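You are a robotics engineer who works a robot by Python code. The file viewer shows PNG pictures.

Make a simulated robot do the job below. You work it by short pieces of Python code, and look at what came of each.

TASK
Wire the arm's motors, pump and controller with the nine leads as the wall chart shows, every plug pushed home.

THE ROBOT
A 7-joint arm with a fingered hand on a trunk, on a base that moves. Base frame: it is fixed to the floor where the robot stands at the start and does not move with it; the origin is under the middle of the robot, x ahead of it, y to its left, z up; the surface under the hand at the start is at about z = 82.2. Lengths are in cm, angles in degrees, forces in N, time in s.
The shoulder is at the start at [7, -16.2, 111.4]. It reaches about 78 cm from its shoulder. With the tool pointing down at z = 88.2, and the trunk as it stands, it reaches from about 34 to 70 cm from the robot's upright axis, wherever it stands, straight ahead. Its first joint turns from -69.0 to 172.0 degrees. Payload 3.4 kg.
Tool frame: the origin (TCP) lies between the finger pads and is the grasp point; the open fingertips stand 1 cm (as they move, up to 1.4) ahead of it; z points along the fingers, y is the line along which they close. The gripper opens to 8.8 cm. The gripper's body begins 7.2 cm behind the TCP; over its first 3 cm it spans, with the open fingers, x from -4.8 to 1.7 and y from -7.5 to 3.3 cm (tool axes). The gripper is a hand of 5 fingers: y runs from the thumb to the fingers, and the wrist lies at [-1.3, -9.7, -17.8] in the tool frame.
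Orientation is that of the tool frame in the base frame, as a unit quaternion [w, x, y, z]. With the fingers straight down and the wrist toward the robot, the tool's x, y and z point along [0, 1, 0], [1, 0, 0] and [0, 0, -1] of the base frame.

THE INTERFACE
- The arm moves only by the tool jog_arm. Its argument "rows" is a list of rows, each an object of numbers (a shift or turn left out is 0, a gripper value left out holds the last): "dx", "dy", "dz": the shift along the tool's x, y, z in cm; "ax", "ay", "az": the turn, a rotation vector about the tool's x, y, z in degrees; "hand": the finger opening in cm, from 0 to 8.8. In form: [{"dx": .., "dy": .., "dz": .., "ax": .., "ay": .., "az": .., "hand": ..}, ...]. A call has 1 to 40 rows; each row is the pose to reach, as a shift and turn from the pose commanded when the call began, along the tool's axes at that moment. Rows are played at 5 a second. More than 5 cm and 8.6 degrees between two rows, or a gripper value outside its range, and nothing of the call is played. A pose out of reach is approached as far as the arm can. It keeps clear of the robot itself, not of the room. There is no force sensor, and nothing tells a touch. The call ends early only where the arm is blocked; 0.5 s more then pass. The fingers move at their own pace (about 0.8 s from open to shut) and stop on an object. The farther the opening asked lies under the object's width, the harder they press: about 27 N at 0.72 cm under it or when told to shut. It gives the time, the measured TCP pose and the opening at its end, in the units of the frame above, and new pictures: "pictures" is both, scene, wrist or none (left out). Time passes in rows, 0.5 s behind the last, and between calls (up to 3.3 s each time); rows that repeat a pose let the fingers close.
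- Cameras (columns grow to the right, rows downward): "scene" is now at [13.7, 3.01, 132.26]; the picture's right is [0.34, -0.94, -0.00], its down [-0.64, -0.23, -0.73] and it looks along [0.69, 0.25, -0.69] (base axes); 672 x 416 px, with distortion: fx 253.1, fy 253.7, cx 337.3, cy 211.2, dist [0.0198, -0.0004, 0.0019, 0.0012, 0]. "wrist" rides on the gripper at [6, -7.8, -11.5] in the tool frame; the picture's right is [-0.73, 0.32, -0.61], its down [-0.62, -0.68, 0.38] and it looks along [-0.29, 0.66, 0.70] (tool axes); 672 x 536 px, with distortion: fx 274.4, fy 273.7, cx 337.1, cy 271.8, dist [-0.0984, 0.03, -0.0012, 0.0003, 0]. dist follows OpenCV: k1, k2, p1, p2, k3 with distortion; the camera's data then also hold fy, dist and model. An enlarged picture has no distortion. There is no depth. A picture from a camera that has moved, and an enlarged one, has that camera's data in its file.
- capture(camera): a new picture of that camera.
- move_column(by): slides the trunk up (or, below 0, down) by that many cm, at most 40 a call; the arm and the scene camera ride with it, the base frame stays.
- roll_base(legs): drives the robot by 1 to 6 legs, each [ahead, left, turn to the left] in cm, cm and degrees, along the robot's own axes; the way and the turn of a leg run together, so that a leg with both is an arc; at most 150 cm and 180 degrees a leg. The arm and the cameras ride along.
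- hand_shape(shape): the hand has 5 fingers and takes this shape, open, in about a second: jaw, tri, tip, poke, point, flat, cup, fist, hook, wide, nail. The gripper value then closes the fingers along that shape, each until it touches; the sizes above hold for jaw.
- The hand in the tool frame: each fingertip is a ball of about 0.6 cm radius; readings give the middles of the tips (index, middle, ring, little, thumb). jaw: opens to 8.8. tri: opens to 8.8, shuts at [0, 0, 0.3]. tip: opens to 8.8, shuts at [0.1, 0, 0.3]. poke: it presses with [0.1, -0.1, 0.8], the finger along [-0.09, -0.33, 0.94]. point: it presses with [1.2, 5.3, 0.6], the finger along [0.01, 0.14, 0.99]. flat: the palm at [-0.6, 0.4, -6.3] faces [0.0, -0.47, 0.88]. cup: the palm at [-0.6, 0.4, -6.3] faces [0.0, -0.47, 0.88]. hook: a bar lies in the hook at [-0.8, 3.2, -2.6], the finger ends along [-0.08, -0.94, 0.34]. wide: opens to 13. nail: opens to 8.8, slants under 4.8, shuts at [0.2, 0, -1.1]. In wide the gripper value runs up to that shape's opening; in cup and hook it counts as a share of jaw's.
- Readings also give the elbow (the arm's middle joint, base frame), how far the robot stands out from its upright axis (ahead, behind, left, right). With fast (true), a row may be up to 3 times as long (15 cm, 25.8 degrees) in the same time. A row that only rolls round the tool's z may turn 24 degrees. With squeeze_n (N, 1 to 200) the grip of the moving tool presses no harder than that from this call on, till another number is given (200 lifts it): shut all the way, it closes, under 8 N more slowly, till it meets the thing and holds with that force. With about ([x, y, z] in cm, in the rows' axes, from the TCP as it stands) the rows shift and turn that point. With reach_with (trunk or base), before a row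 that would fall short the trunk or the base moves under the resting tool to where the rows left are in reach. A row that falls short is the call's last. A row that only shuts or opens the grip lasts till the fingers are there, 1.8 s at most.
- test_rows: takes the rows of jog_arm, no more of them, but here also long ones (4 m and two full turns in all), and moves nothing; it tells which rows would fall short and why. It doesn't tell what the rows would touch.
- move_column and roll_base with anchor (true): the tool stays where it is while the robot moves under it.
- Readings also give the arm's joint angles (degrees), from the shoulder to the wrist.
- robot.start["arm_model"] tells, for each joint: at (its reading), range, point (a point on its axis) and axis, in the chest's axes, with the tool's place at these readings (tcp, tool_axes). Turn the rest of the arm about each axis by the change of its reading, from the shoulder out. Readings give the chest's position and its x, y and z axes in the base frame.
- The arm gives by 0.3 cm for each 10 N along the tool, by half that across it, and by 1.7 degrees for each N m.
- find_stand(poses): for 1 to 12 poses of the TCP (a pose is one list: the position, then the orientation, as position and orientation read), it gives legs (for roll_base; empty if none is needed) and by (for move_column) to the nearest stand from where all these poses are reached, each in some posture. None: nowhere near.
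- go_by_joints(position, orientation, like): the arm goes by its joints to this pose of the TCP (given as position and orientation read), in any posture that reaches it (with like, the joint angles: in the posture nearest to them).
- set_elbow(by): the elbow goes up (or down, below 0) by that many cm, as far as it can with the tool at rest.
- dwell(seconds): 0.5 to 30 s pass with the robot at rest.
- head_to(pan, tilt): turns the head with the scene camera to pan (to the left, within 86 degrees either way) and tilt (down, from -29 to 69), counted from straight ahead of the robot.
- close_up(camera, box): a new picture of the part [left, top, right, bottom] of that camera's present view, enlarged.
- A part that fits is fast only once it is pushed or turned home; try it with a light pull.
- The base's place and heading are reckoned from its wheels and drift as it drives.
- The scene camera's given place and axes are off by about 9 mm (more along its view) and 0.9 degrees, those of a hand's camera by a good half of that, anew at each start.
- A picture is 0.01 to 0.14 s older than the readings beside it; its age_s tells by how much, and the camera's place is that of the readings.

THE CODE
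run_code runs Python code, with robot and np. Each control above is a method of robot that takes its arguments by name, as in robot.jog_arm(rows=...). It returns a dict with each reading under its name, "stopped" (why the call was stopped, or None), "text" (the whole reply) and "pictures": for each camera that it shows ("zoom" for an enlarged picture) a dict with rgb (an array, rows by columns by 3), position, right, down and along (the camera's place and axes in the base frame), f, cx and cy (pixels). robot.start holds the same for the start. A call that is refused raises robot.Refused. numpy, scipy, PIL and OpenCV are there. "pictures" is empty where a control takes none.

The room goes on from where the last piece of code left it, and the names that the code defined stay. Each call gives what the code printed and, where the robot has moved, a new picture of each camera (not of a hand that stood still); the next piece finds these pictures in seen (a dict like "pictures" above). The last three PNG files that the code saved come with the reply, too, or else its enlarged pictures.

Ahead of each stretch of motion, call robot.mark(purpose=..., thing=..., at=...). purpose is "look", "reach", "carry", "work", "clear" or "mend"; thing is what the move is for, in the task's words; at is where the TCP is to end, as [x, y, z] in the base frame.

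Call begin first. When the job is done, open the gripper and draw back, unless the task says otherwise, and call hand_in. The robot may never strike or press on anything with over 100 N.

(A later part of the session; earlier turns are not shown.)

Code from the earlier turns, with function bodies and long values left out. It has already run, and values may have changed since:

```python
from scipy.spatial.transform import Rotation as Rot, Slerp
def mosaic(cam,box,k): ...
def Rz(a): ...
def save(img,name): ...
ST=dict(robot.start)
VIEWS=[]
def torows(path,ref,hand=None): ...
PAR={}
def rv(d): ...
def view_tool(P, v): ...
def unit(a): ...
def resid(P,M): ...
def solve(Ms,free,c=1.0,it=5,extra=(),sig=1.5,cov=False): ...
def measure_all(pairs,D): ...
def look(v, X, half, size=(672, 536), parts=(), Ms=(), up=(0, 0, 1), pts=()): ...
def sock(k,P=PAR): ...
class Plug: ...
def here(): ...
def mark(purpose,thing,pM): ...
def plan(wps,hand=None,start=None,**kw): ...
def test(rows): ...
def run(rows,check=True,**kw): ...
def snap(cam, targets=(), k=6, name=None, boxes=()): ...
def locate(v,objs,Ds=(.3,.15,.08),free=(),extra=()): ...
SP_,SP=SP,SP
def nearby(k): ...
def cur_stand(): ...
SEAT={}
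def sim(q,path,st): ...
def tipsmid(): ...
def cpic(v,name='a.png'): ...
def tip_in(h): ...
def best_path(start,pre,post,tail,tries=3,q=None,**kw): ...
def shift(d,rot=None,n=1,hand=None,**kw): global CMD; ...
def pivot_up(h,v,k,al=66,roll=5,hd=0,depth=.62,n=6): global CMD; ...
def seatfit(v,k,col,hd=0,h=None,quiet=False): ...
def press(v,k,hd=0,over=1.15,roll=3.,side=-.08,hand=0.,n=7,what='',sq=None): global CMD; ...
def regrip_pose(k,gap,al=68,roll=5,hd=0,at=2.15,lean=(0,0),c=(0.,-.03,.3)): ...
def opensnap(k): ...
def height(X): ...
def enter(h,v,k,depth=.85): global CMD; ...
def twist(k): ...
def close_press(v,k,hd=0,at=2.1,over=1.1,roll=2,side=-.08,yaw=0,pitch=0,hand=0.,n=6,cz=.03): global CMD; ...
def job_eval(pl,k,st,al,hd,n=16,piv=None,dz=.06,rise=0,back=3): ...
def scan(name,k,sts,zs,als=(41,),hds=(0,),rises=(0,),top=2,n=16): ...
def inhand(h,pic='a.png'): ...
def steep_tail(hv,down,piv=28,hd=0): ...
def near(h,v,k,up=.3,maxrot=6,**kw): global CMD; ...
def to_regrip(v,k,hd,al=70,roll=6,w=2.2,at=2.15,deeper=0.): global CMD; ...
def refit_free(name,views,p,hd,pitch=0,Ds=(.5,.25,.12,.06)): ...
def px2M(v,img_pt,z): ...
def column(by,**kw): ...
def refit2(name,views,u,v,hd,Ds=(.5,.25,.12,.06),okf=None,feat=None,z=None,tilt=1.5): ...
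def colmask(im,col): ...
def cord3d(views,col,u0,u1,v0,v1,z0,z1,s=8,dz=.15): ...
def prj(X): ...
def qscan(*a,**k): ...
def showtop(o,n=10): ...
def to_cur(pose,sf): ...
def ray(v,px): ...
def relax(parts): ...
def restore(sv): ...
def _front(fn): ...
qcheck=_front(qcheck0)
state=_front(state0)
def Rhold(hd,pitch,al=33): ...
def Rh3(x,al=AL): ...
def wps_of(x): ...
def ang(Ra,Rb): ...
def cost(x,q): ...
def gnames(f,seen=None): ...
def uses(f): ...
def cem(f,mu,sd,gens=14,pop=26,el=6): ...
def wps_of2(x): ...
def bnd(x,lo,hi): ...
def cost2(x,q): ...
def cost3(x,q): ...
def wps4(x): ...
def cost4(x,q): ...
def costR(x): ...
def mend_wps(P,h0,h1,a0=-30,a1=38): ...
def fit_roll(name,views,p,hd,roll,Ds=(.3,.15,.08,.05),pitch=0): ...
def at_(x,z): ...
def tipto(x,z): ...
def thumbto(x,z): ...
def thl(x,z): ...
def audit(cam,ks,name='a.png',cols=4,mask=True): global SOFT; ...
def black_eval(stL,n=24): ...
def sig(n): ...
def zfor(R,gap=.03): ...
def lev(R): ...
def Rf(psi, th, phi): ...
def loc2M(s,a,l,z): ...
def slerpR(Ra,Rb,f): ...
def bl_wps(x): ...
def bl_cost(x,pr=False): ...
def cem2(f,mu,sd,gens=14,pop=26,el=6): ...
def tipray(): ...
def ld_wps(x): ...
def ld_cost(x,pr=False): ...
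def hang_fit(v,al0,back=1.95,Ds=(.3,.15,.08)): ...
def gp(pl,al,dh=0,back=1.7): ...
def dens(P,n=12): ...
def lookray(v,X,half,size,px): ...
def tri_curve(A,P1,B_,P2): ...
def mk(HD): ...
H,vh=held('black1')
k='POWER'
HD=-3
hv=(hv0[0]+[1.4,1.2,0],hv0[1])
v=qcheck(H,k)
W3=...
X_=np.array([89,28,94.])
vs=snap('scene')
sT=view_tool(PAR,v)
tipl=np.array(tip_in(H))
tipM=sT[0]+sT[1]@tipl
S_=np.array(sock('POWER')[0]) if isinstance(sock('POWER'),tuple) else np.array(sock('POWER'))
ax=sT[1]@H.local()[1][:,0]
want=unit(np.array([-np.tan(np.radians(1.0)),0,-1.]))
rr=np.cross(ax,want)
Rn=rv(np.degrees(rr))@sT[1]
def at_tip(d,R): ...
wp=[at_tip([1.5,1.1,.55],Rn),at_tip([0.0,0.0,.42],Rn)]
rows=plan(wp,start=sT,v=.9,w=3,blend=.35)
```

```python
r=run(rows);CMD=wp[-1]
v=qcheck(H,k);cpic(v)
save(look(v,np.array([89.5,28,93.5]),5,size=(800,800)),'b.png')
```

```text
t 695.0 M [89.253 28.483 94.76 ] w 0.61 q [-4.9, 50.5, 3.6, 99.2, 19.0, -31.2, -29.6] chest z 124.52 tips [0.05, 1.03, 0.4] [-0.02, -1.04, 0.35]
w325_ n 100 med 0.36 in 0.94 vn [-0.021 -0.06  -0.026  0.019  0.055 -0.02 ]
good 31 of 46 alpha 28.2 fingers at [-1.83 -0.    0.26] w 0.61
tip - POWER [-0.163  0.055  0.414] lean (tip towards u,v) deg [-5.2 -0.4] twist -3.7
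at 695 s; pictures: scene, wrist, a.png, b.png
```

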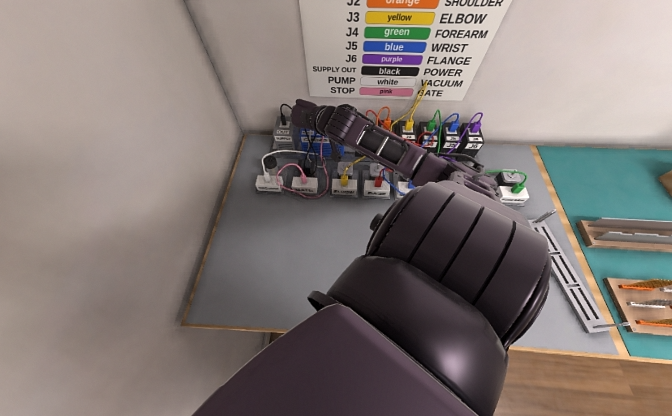

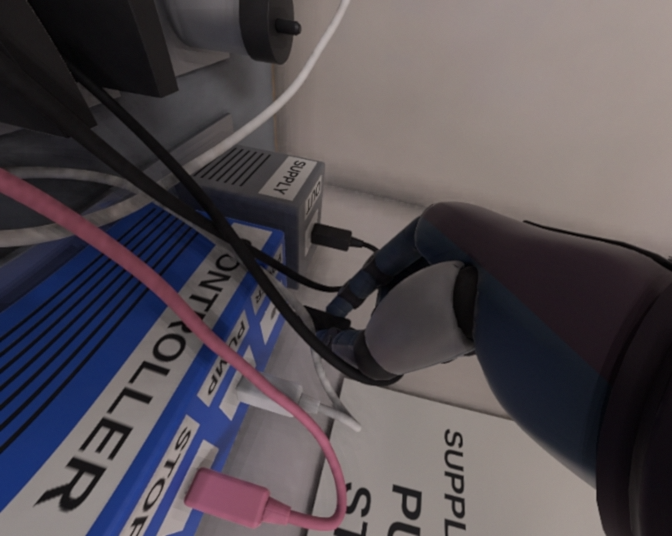

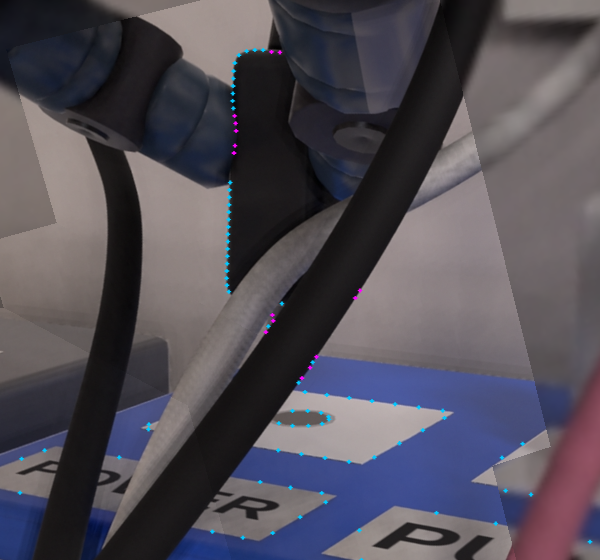

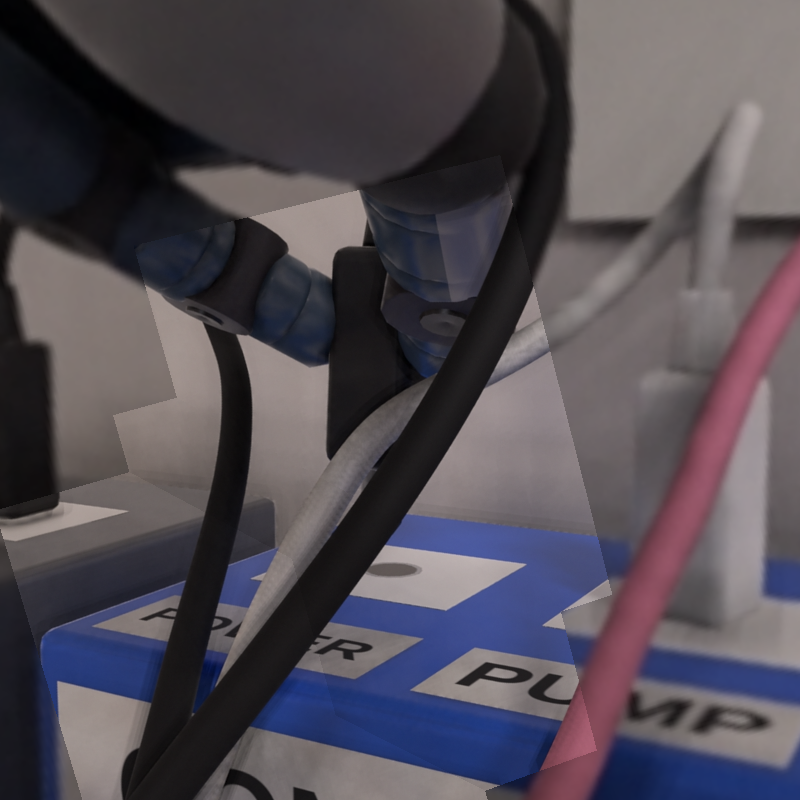

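```python
v2=snap('wrist',[S_+[0,0,1.2]],8)
i1=look(v2,S_+[0,0,1.6],2.2,size=(650,800));i2=look(v2,S_+[0,0,1.6],2.2,size=(650,800),parts=[H.body,H.tip]+SP['POWER'])
i1=np.clip(255*(i1/255.)**.6,0,255).astype(np.uint8)
save(np.hstack([i1,i2]),'a.png')
```

```text
at 695 s; pictures: a.png
```

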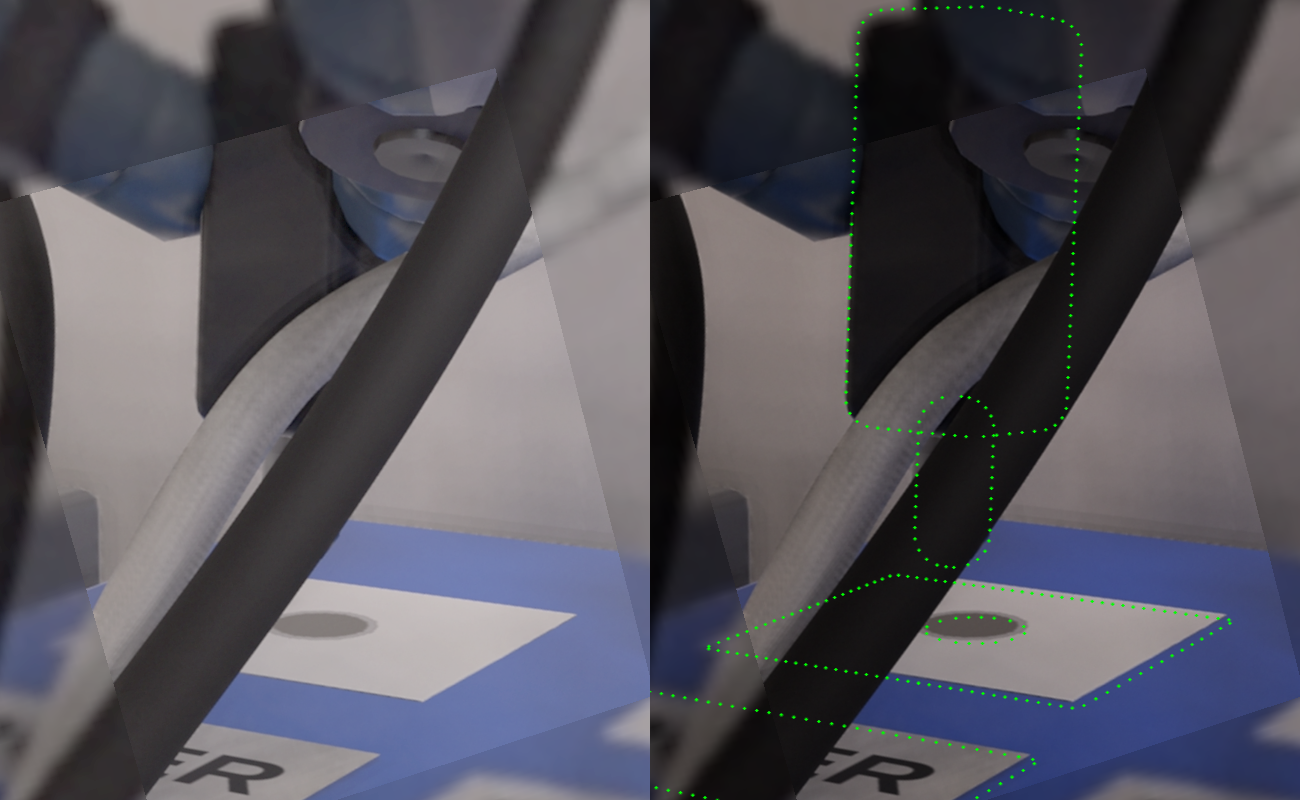

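```python
near(H,v,k,up=.25,maxrot=4);v=qcheck(H,k)
i1=look(v,S_+[0,0,1.6],2.2,size=(650,800));i2=look(v,S_+[0,0,1.6],2.2,size=(650,800),parts=[H.body,H.tip]+SP['POWER'])
i1=np.clip(255*(i1/255.)**.6,0,255).astype(np.uint8);save(np.hstack([i1,i2]),'a.png')
```

```text
t 696.0 M [89.235 28.425 94.33 ] w 0.61 q [-5.9, 47.2, 5.1, 99.1, 13.5, -28.5, -30.6] chest z 124.52 tips [0.05, 1.03, 0.4] [-0.02, -1.04, 0.35]
w327_ n 79 med 0.54 in 0.87 vn [-0.005 -0.033  0.035  0.037  0.019  0.005]
good 43 of 54 alpha 29.3 fingers at [-1.84 -0.01  0.27] w 0.61
tip - POWER [0.027 0.109 0.209] lean (tip towards u,v) deg [-0.2  1. ] twist 0.8
at 696 s; pictures: scene, wrist, a.png
```

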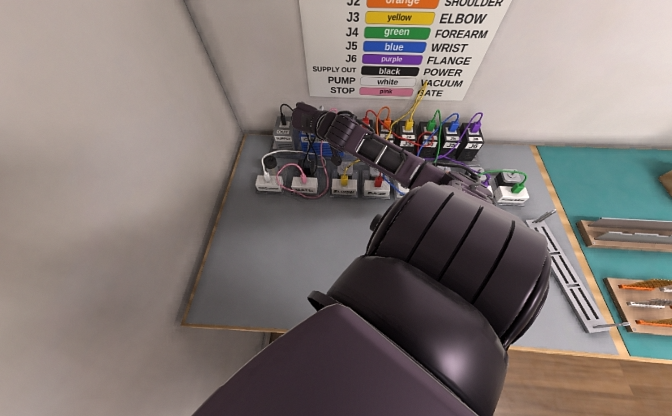

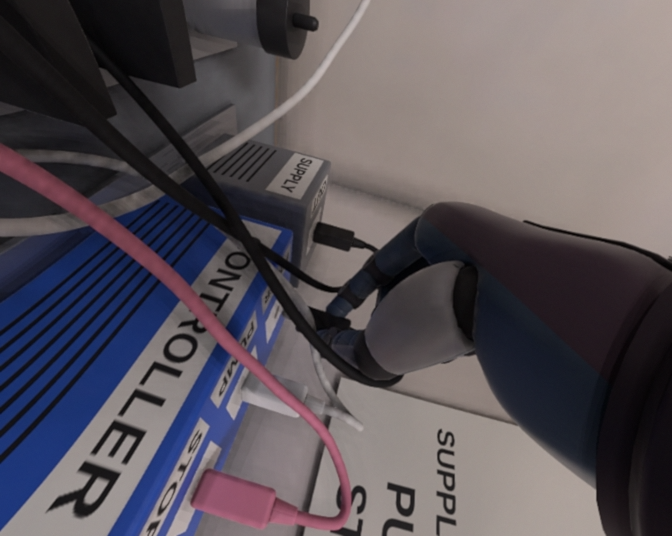

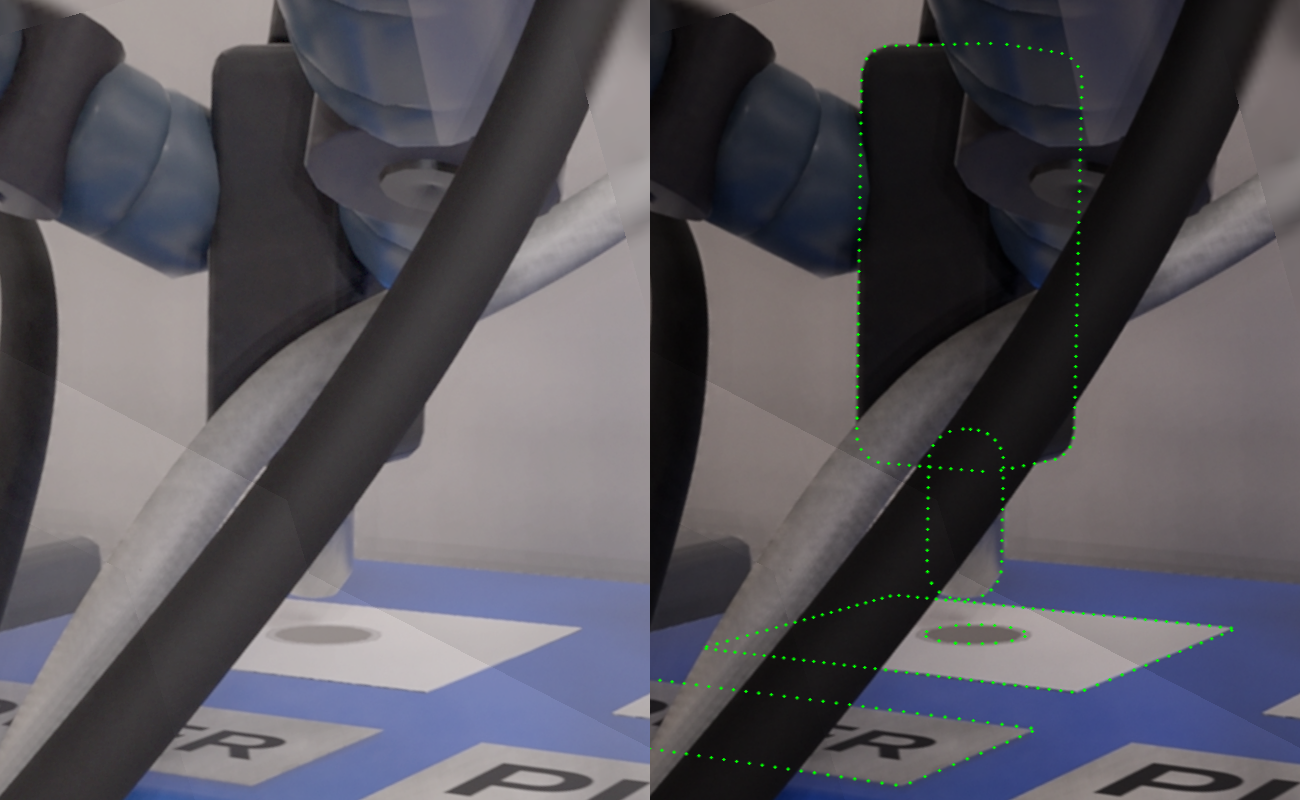

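```python
enter(H,v,k,.9);v=state(H,k,HD)
def duo(v,parts,name='b.png',z=1.4):
    i1=look(v,S_+[0,0,z],2.2,size=(650,800));i2=look(v,S_+[0,0,z],2.2,size=(650,800),parts=parts)
    i1=np.clip(255*(i1/255.)**.6,0,255).astype(np.uint8);save(np.hstack([i1,i2]),name)
duo(v,[SEAT[k].body]+SP[k])
```

```text
t 697.3 M [89.141 28.13  93.39 ] w 0.6 q [-6.1, 46.2, 4.8, 97.7, 12.6, -26.9, -30.9] chest z 124.52 tips [0.04, 0.9, 0.32] [-0.21, -0.94, 0.22]
w328_ n 81 med 0.38 in 0.96 vn [ 0.027  0.001  0.065 -0.057  0.015 -0.004]
POWER: gap 0.699 off [ 0.03 -0.04] lean [-1.5  2.6] points 35
fingers at [-1.44  0.    0.4 ] defl [-0.03 -0.04  0.11] w 0.6 [0.04, 0.9, 0.32] [-0.21, -0.94, 0.22]
at 697 s; pictures: scene, wrist, a.png, b.png
```

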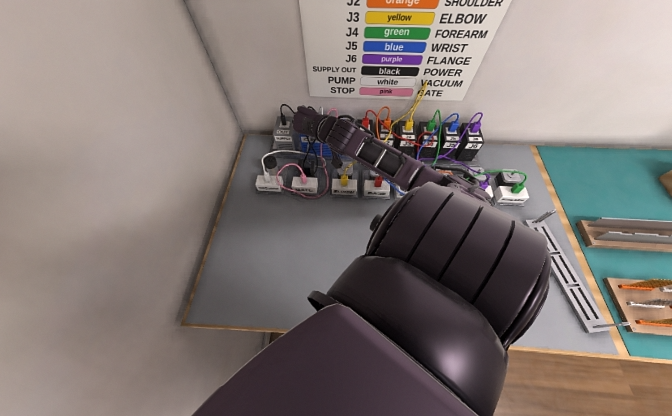

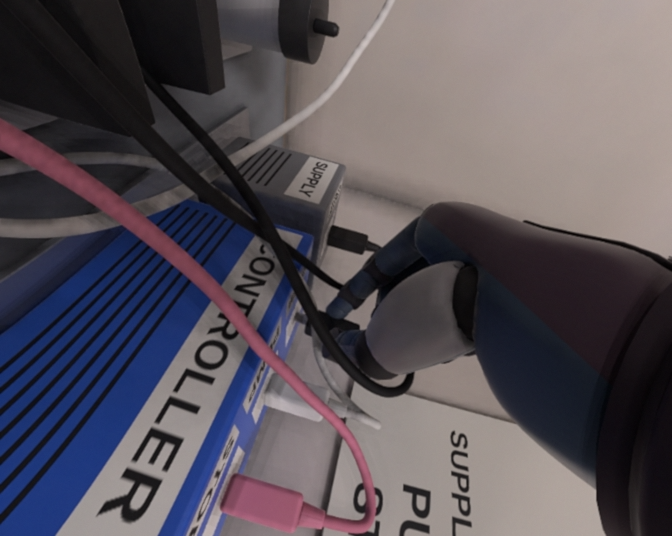

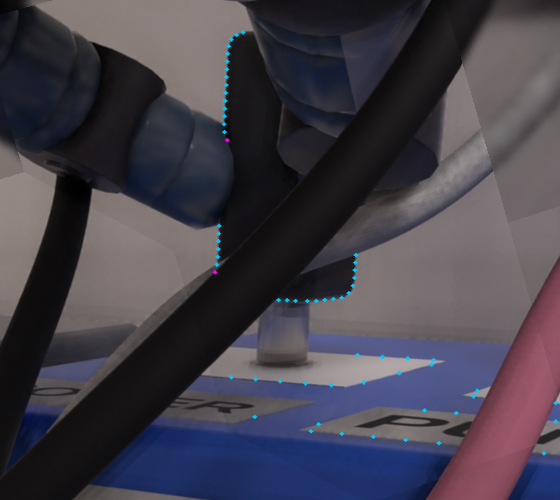

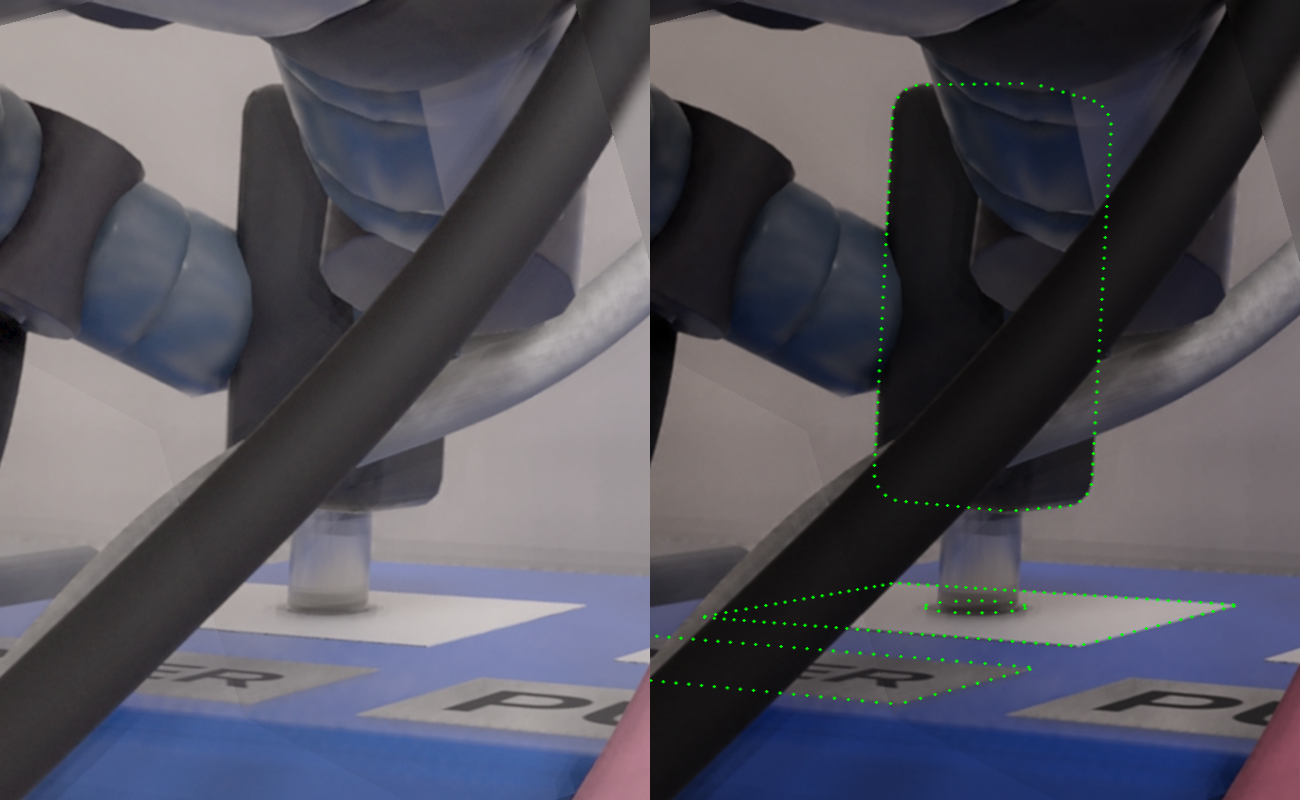

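```python
print(ST['fingertips'])
mark('work','black plug in POWER',CMD[0]+[-.04,.07,-.6])
ps=[(CMD[0]+np.array(d),CMD[1]) for d in ([-.03,.08,0],[-.04,.08,-.2],[-.04,.06,-.4],[-.04,.04,-.6])]
run(torows(ps,CMD,[.2,None,None,None]),check=False,squeeze_n=22);CMD=ps[-1]
v=state(H,k,HD);duo(v,[SEAT[k].body]+SP[k])
```

```text
[[0.04, 0.9, 0.32], [-0.77, -0.28, -4.62], [-2.12, -0.44, -5.14], [-3.03, -0.61, -5.63], [-0.21, -0.94, 0.22]]
t 698.9 M [89.125 28.345 93.11 ] w 0.48 q [-5.9, 45.5, 4.6, 97.0, 12.2, -26.0, -31.0] chest z 124.56 tips [0.46, 0.87, 0.4] [-0.44, -0.66, 0.03]
w329_ n 82 med 0.32 in 0.90 vn [ 0.006  0.016 -0.041 -0.009  0.025  0.01 ]
POWER: gap -0.019 off [ 0.002 -0.003] lean [-0.3 -1.8] points 7
fingers at [-1.8  -0.17  0.51] defl [-0.06  0.14  0.37] w 0.48 [0.46, 0.87, 0.4] [-0.44, -0.66, 0.03]
at 699 s; pictures: scene, wrist, a.png, b.png
```

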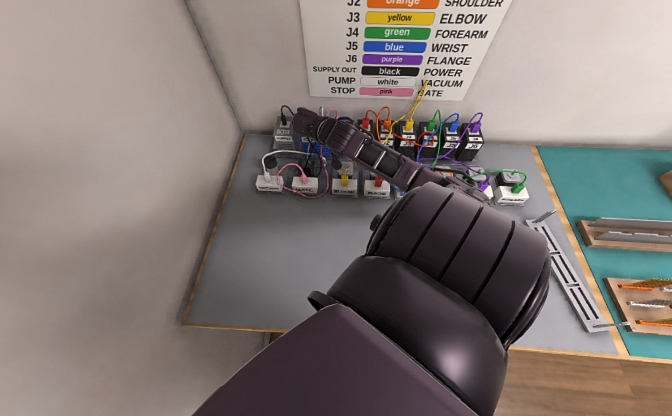

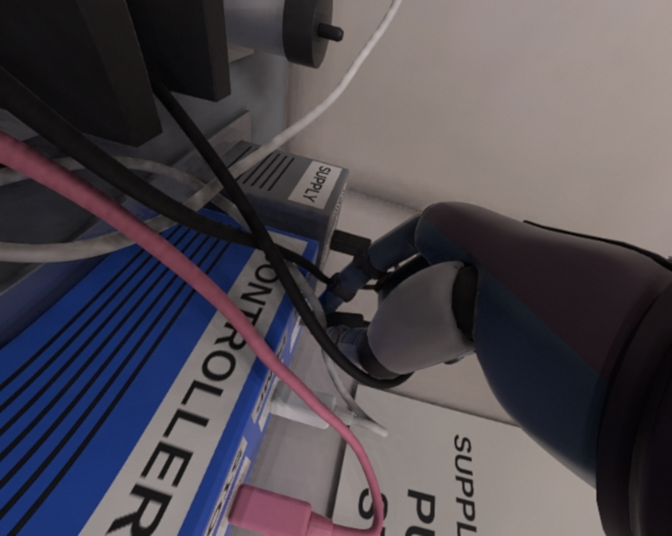

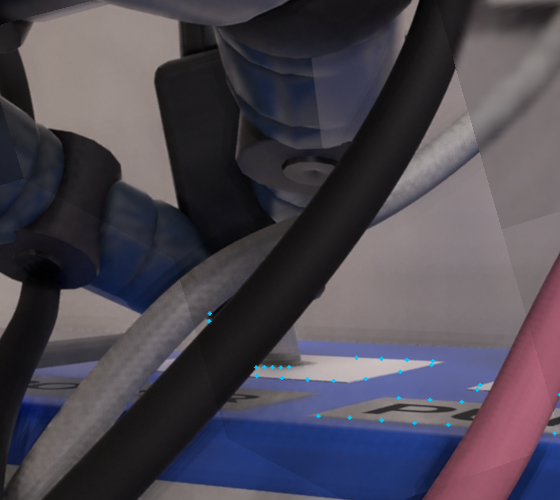

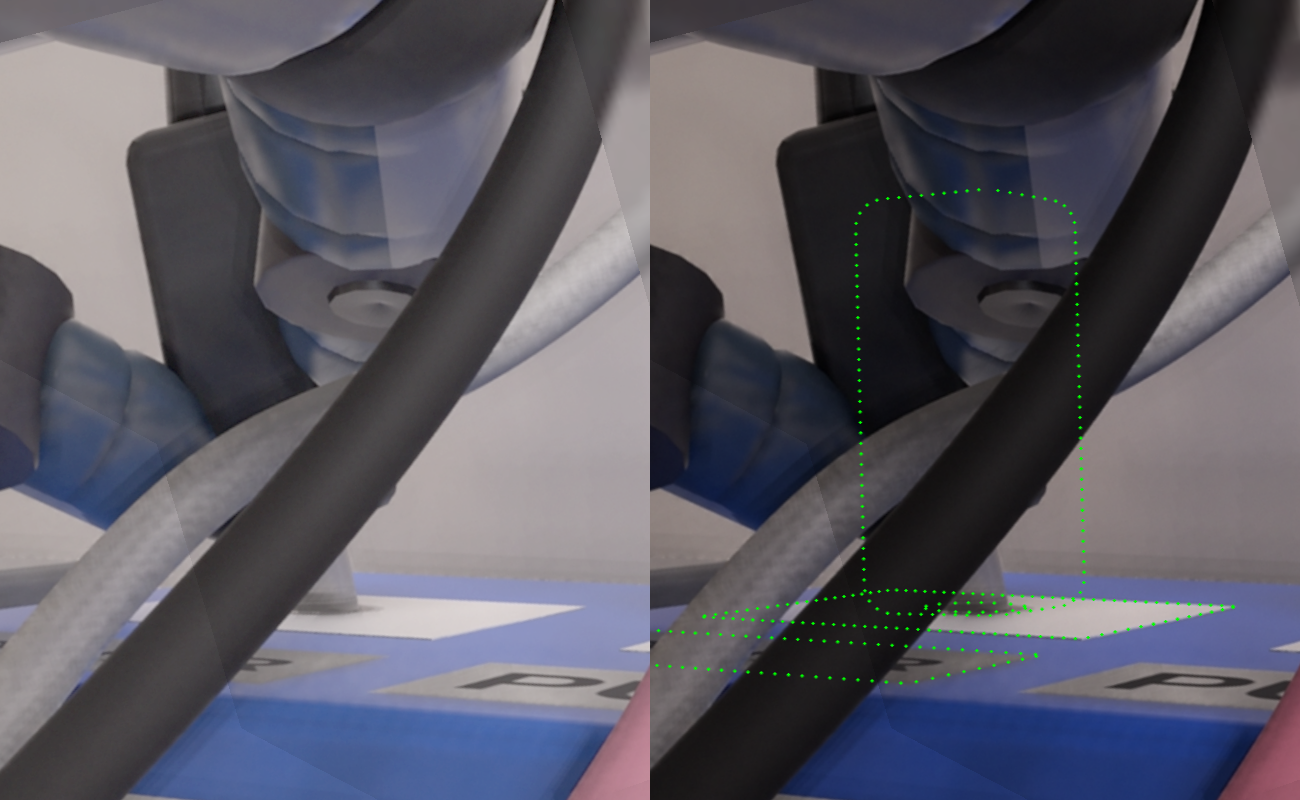

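```python
def Rstand(lu,lv,tw):
    # plug axis (tip direction) leaning lu,lv degrees toward u,v; twist about vertical
    ax=unit(np.array([np.tan(np.radians(lu)),np.tan(np.radians(lv)),-1.]));y=Rz(np.radians(tw))@np.array([0,-1.,0]);y=unit(y-ax*(y@ax));return np.array([ax,y,np.cross(ax,y)]).T
NF=[0]
def fit_in(v,gap,lu,lv,tw,Ds=(.2,.1,.06),k='POWER',pic='a.png'):
    NF[0]+=1;R=Rstand(lu,lv,tw);S=np.array(sock(k)[0] if isinstance(sock(k),tuple) else sock(k));p=S-R[:,0]*gap
    pl=Plug('bkfit%d'%NF[0],'black',p,R,sig=[.15,.15,.3,8,8,8])
    def inhole(P):
        p_,R_=pl.local(P);t=(S[2]-.15-p_[2])/R_[2,0];return ((p_+R_[:,0]*t)-S)[:2]/.04
    for D in Ds:
        Ms=measure_all([(v,pl.body),(v,pl.tip)],D);solve(Ms,[pl.pn],c=1.5,it=4,extra=[(inhole,[pl.pn])])
    p_,R_=pl.local();tM,RM=view_tool(PAR,v)
    print('gap %.2f'%(p_[2]-S[2]),'lean',np.degrees(R_[:2,0]).round(1),'twist %.1f'%np.degrees(np.arctan2(R_[0,1],-R_[1,1])),'n',sum(len(resid(PAR,M)) for M in Ms),'idx',(R_.T@(tM+RM@np.array(v['tips'][0])-p_)).round(2),'thumb',(R_.T@(tM+RM@np.array(v['tips'][4])-p_)).round(2))
    i1=look(v,S+[0,0,1.6],2.2,size=(650,800));i2=look(v,S+[0,0,1.6],2.2,size=(650,800),parts=[pl.body,pl.tip],Ms=Ms)
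    save(np.hstack([np.clip(255*(i1/255.)**.6,0,255).astype(np.uint8),i2]),pic);return pl
print(SEAT[k].local()[1].round(2))
pl=fit_in(v,.58,2,-10,0,Ds=(.12,.08,.05))
```

```text
[[-0.01 -0.03 -1.  ]
 [-0.03 -1.    0.03]
 [-1.    0.03  0.01]]
gap 0.60 lean [ -0.7 -13.1] twist 6.5 n 38 idx [-0.94 -0.73  0.48] thumb [-1.36  1.03  0.58]
at 699 s; pictures: a.png
```

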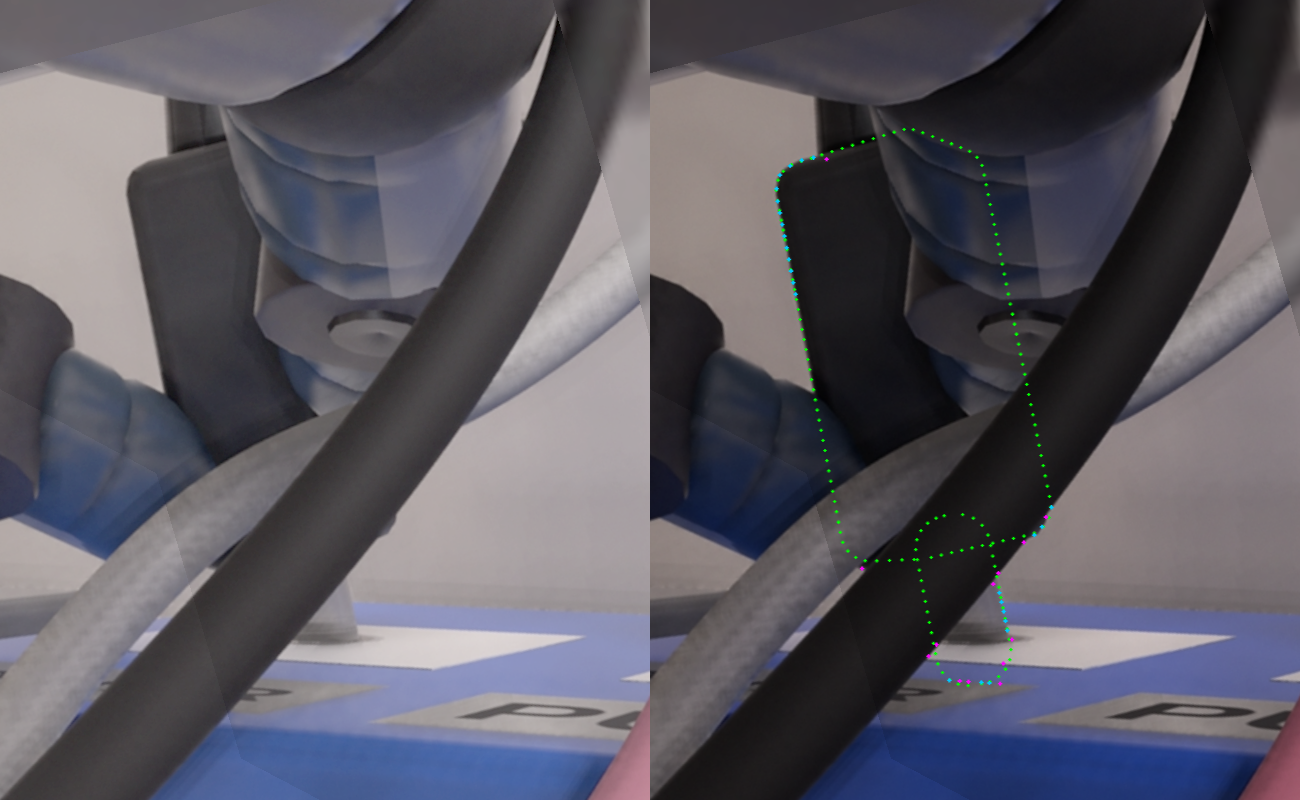

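```python
tM,RM=view_tool(PAR,v);bi,bt=[tM+RM@np.array(v['tips'][i]) for i in (0,4)]
print('balls-S',(bi-S_).round(2),(bt-S_).round(2),'TCP',(tM-S_).round(2),'CMD',(CMD[0]-S_).round(2),'here',(here()[0]-S_).round(2))
print('neutral mid at CMD',(CMD[0]+CMD[1]@np.array([.02,-.03,.32])-S_).round(2),np.degrees(Rot.from_matrix(RM@CMD[1].T).as_rotvec()).round(1))
for vv_ in VIEWS[-6:]:
    if vv_['cam']=='wrist':
        t_,R_=view_tool(PAR,vv_);print(vv_['name'],[(t_+R_@np.array(vv_['tips'][i])-S_).round(2).tolist() for i in (0,4)])
```

```text
balls-S [-0.54  1.05  1.37] [-0.43 -0.57  2.17] TCP [-0.67  0.12  1.88] CMD [-0.62 -0.02  1.5 ] here [-0.67  0.04  1.88]
neutral mid at CMD [-0.35 -0.03  1.33] [ 0.3 -0.2  0.1]
w325_ [[-0.15, 1.13, 3.27], [-0.19, -0.94, 3.17]]
w326_ [[-0.13, 1.19, 3.3], [-0.17, -0.88, 3.2]]
w327_ [[-0.22, 1.1, 3.07], [-0.24, -0.97, 2.96]]
w328_ [[-0.34, 0.81, 2.11], [-0.32, -1.05, 2.19]]
w329_ [[-0.54, 1.05, 1.37], [-0.43, -0.57, 2.17]]
at 699 s; pictures: none, as the robot has not moved
```

```python
mark('mend','black plug in POWER',CMD[0]+[.1,-.05,.25])
ps=[(CMD[0]+np.array(d),CMD[1]) for d in ([.05,-.03,.2],[.1,-.05,.25],[.1,-.05,.25])]
run(torows(ps,CMD,[.55,None,None]),check=False,squeeze_n=7);CMD=ps[-1]
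def peek(k='POWER'):
    v=snap('wrist',[S_+[0,0,1.5],S_+[-2.5,0,0]],6);locate(v,nearby(k),Ds=(.2,.1,.06));return v
v=peek();i1=look(v,S_+[0,0,1.6],2.2,size=(650,800));save(np.clip(255*(i1/255.)**.6,0,255).astype(np.uint8),'a.png')
```

```text
t 700.1 M [89.289 28.167 92.98 ] w 0.64 q [-5.9, 45.9, 4.5, 96.9, 12.5, -26.3, -30.9] chest z 124.46 tips [-0.08, 1.09, 0.38] [-0.04, -1.14, 0.25]
Traceback (most recent call last):
  File "code574", line 6, in <module>
    v=peek();i1=look(v,S_+[0,0,1.6],2.2,size=(650,800));save(np.clip(255*(i1/255.)**.6,0,255).astype(np.uint8),'a.png')
  File "code574", line 5, in peek
    v=snap('wrist',[S_+[0,0,1.5],S_+[-2.5,0,0]],6);locate(v,nearby(k),Ds=(.2,.1,.06));return v
                                                   ~~~~~~^^^^^^^^^^^^^^^^^^^^^^^^^^^^
  File "code28", line 10, in locate
    Ms=measure_all([(v,p) for p in objs],D);solve(Ms,['vn_'+v['name']]+list(free),c=1.5,it=3,extra=extra)
AttributeError: 'str' object has no attribute 'fn'
at 700 s; pictures: scene, wrist, 2315_zoom.png, 2316_zoom.png
```

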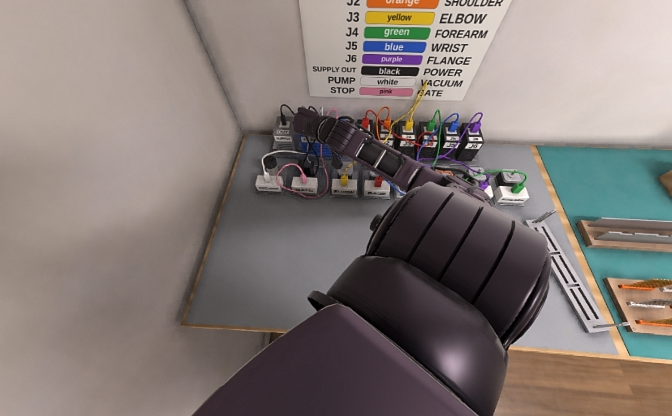

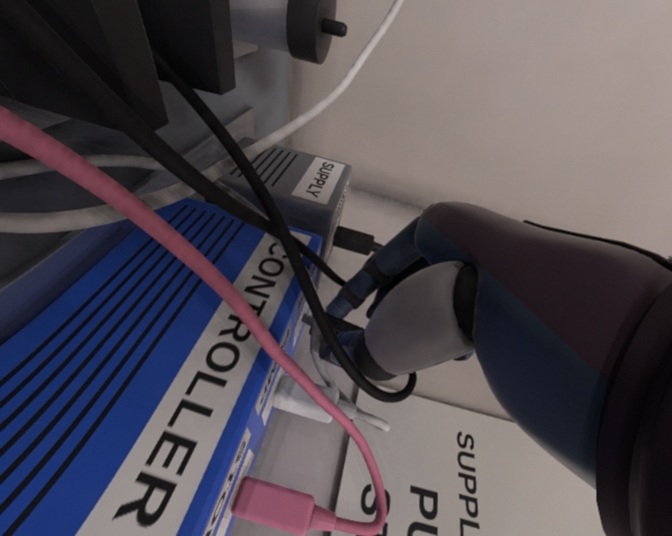

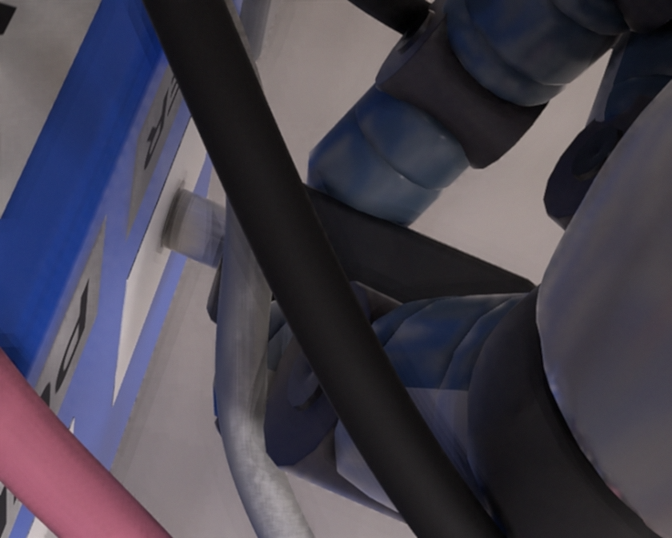

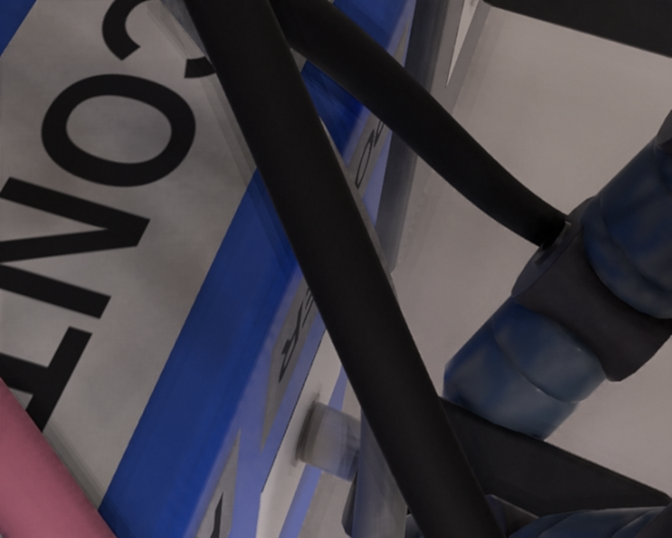

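```python
def peek(k='POWER'):
    v=snap('wrist',[S_+[0,0,1.5],S_+[0,0,3.2],S_+[-2,-3,-.5],S_+[-2,3,0]],6);locate(v,[p for kk in ('POWER','PUMP','OUT','STOP') for p in SP[kk]],Ds=(.15,.08,.05));return v
v=peek();pl=fit_in(v,.58,0,6,0,Ds=(.2,.1,.05))
```

```text
w331_ n 115 med 0.63 in 0.77 vn [-0.018 -0.012  0.055  0.014 -0.056  0.006]
gap 0.58 lean [-3.1  5.1] twist 3.6 n 67 idx [-1.09 -1.17  0.18] thumb [-1.1   1.04  0.48]
at 700 s; pictures: a.png
```

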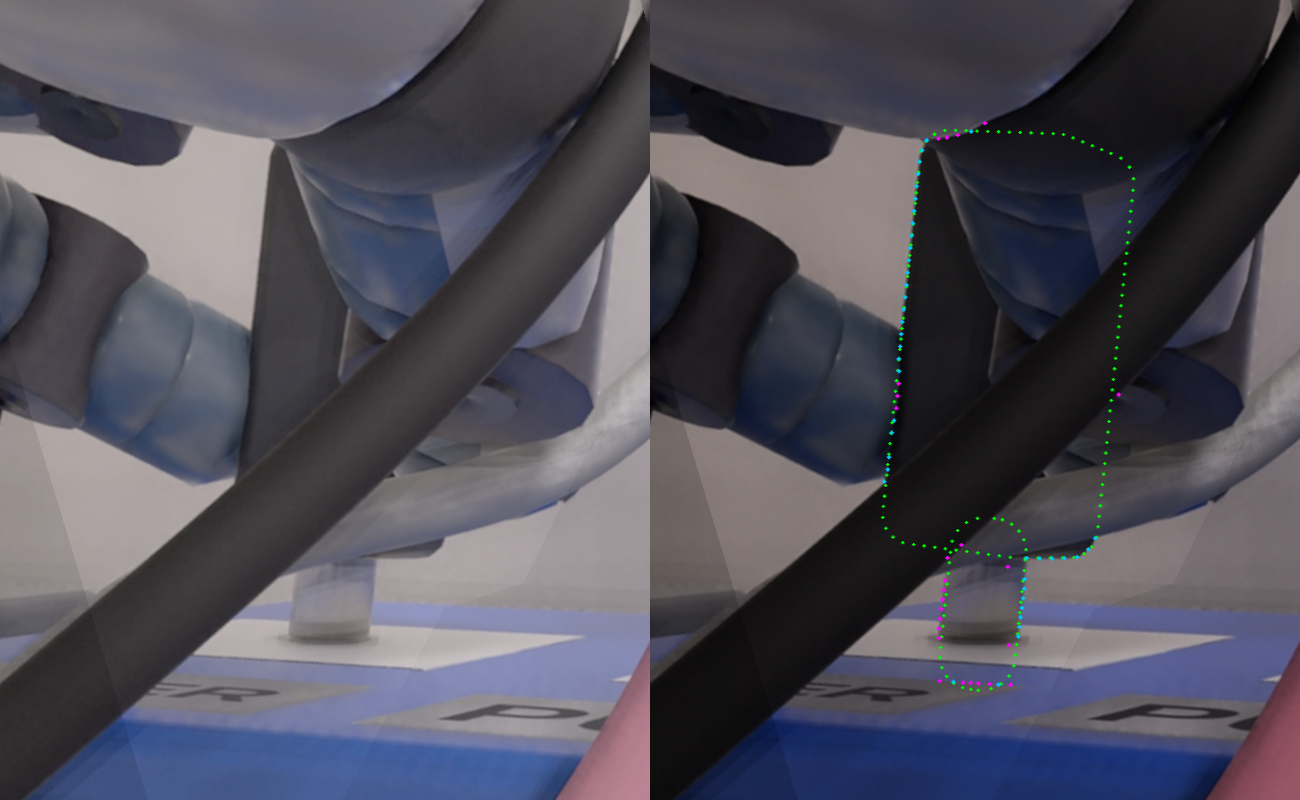

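```python
tM,RM=view_tool(PAR,v);c_=np.array(v['tips'])[[0,4]].mean(0);mid=tM+RM@c_;print((mid-S_).round(2),(tM-CMD[0]).round(2),c_)
yax=unit(RM[:,1]*[1,1,0]);print(np.degrees(np.arcsin(-RM[2,2])),RM.round(2))
midT=mid+[-.03,.08,-.08]
ps=[]
for f in np.arange(1,9)/8:
    R=rv(yax*35*f)@RM;m=mid+(midT-mid)*min(1,f*2);ps.append((m-R@c_,R))
print(np.degrees(np.arcsin(-ps[-1][1][2,2])))
rows=torows(ps,(tM,RM));Q,E,er=sim(np.array(ST['joint angles'],float),ps,cur_stand());print(Q[[0,-1]].round(),test(rows))
```

```text
[-0.21 -0.12  1.69] [-0.   -0.03  0.05] [-0.06  -0.025  0.315]
29.369614483607894 [[-0.49  0.01  0.87]
 [ 0.09  1.    0.04]
 [-0.87  0.09 -0.49]]
64.27581794742942
[[ -5.  49.   3.  96.  18. -28. -30.]
 [ 11.  65. -13.  84.  69. -39. -40.]] every row is in reach
at 700 s; pictures: scene, wrist
```

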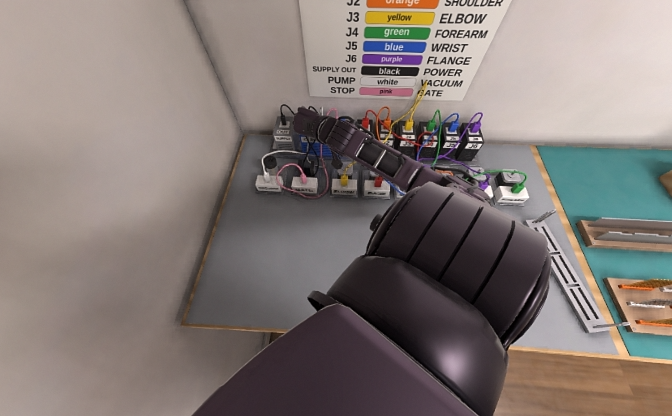

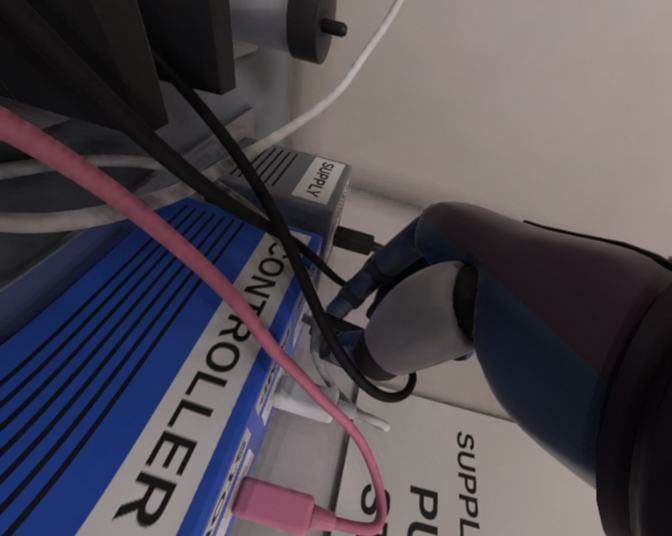

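```python
midT=mid+[-.03,.09,-.08]
ps=[]
for f in np.arange(1,10)/9:
    R=rv(np.array([-3.*min(1,2*f),0,0]))@rv(RM[:,1]*35*f)@RM;m=mid+(midT-mid)*min(1,f*2);ps.append((m-R@c_,R))
print(ps[-1][1].round(2))
mark('work','black plug in POWER',ps[-1][0])
run(torows(ps,(tM,RM)));CMD=ps[-1]
v=peek();pl=fit_in(v,.55,-2,2,3,Ds=(.2,.1,.05))
```

```text
[[-0.9   0.01  0.43]
 [ 0.03  1.    0.03]
 [-0.43  0.04 -0.9 ]]
t 702.4 M [89.481 28.274 93.04 ] w 0.81 q [13.8, 65.6, -15.8, 83.2, 72.0, -40.9, -44.8] chest z 124.46 tips [-0.03, 1.07, 0.29] [0.02, -0.94, 0.13]
w332_ n 133 med 0.49 in 0.88 vn [ 0.016  0.     0.015 -0.051 -0.011 -0.114]
gap 0.57 lean [-9.2 -2.6] twist 1.0 n 52 idx [-1.01 -1.02  0.43] thumb [-0.93  0.98  0.59]
at 703 s; pictures: scene, wrist, a.png
```

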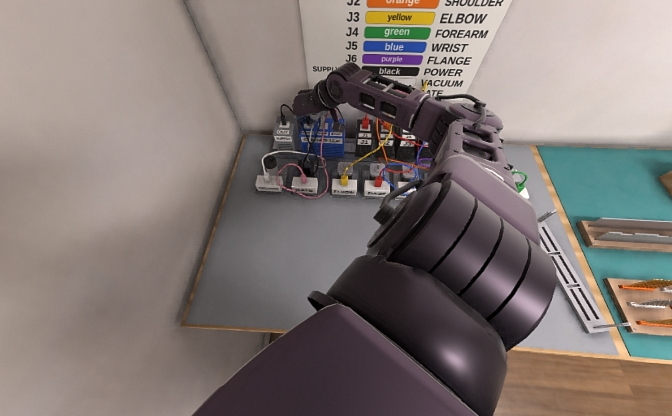

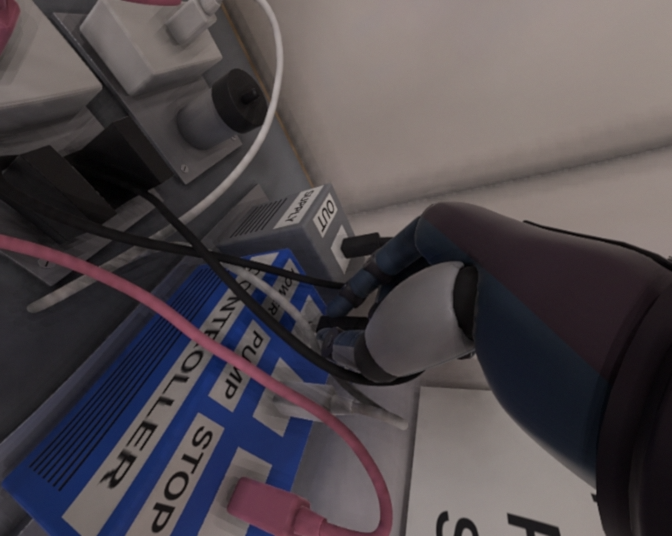

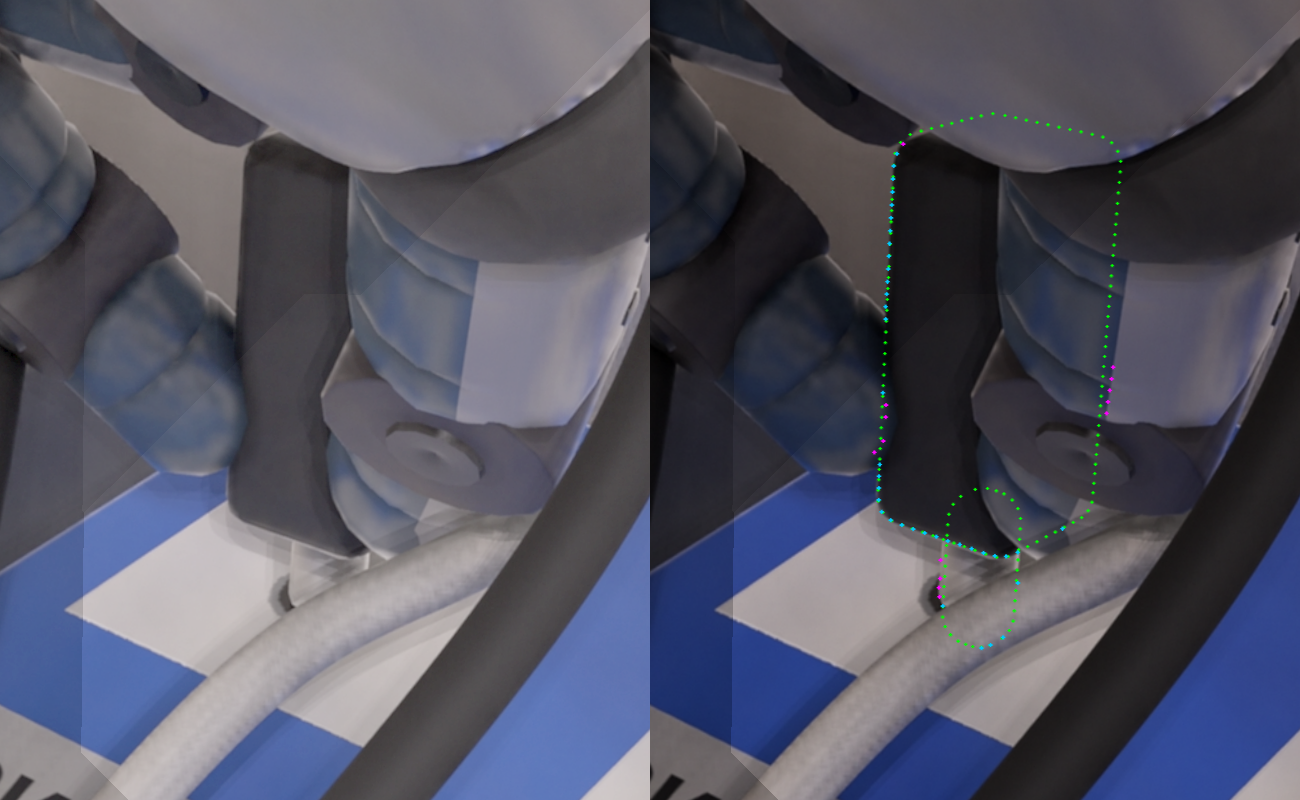

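```python
print((view_tool(PAR,v)[0]-CMD[0]).round(2))
mark('mend','black plug in POWER',CMD[0]+[.35,-.03,0])
ps=[(CMD[0]+np.array(d),CMD[1]) for d in ([0,0,0],[.12,-.02,0],[.24,-.03,0],[.35,-.03,0])]
run(torows(ps,CMD),check=False,squeeze_n=2);CMD=ps[-1]
v=peek();pl=fit_in(v,.57,-12,-2,1,Ds=(.2,.1,.05))
```

```text
[ 0.11  0.01 -0.08]
t 704.0 M [89.646 28.201 93.   ] w 0.55 q [14.3, 65.3, -15.9, 82.4, 72.6, -41.1, -45.8] chest z 124.46 tips [0.03, 0.93, 0.38] [0.01, -0.96, 0.29]
w333_ n 151 med 0.48 in 0.85 vn [ 0.008  0.021  0.033 -0.043  0.012 -0.056]
gap 0.49 lean [-15.9  -4.2] twist 2.1 n 64 idx [-1.04 -0.82  0.49] thumb [-0.91  1.07  0.57]
at 704 s; pictures: scene, wrist, a.png
```

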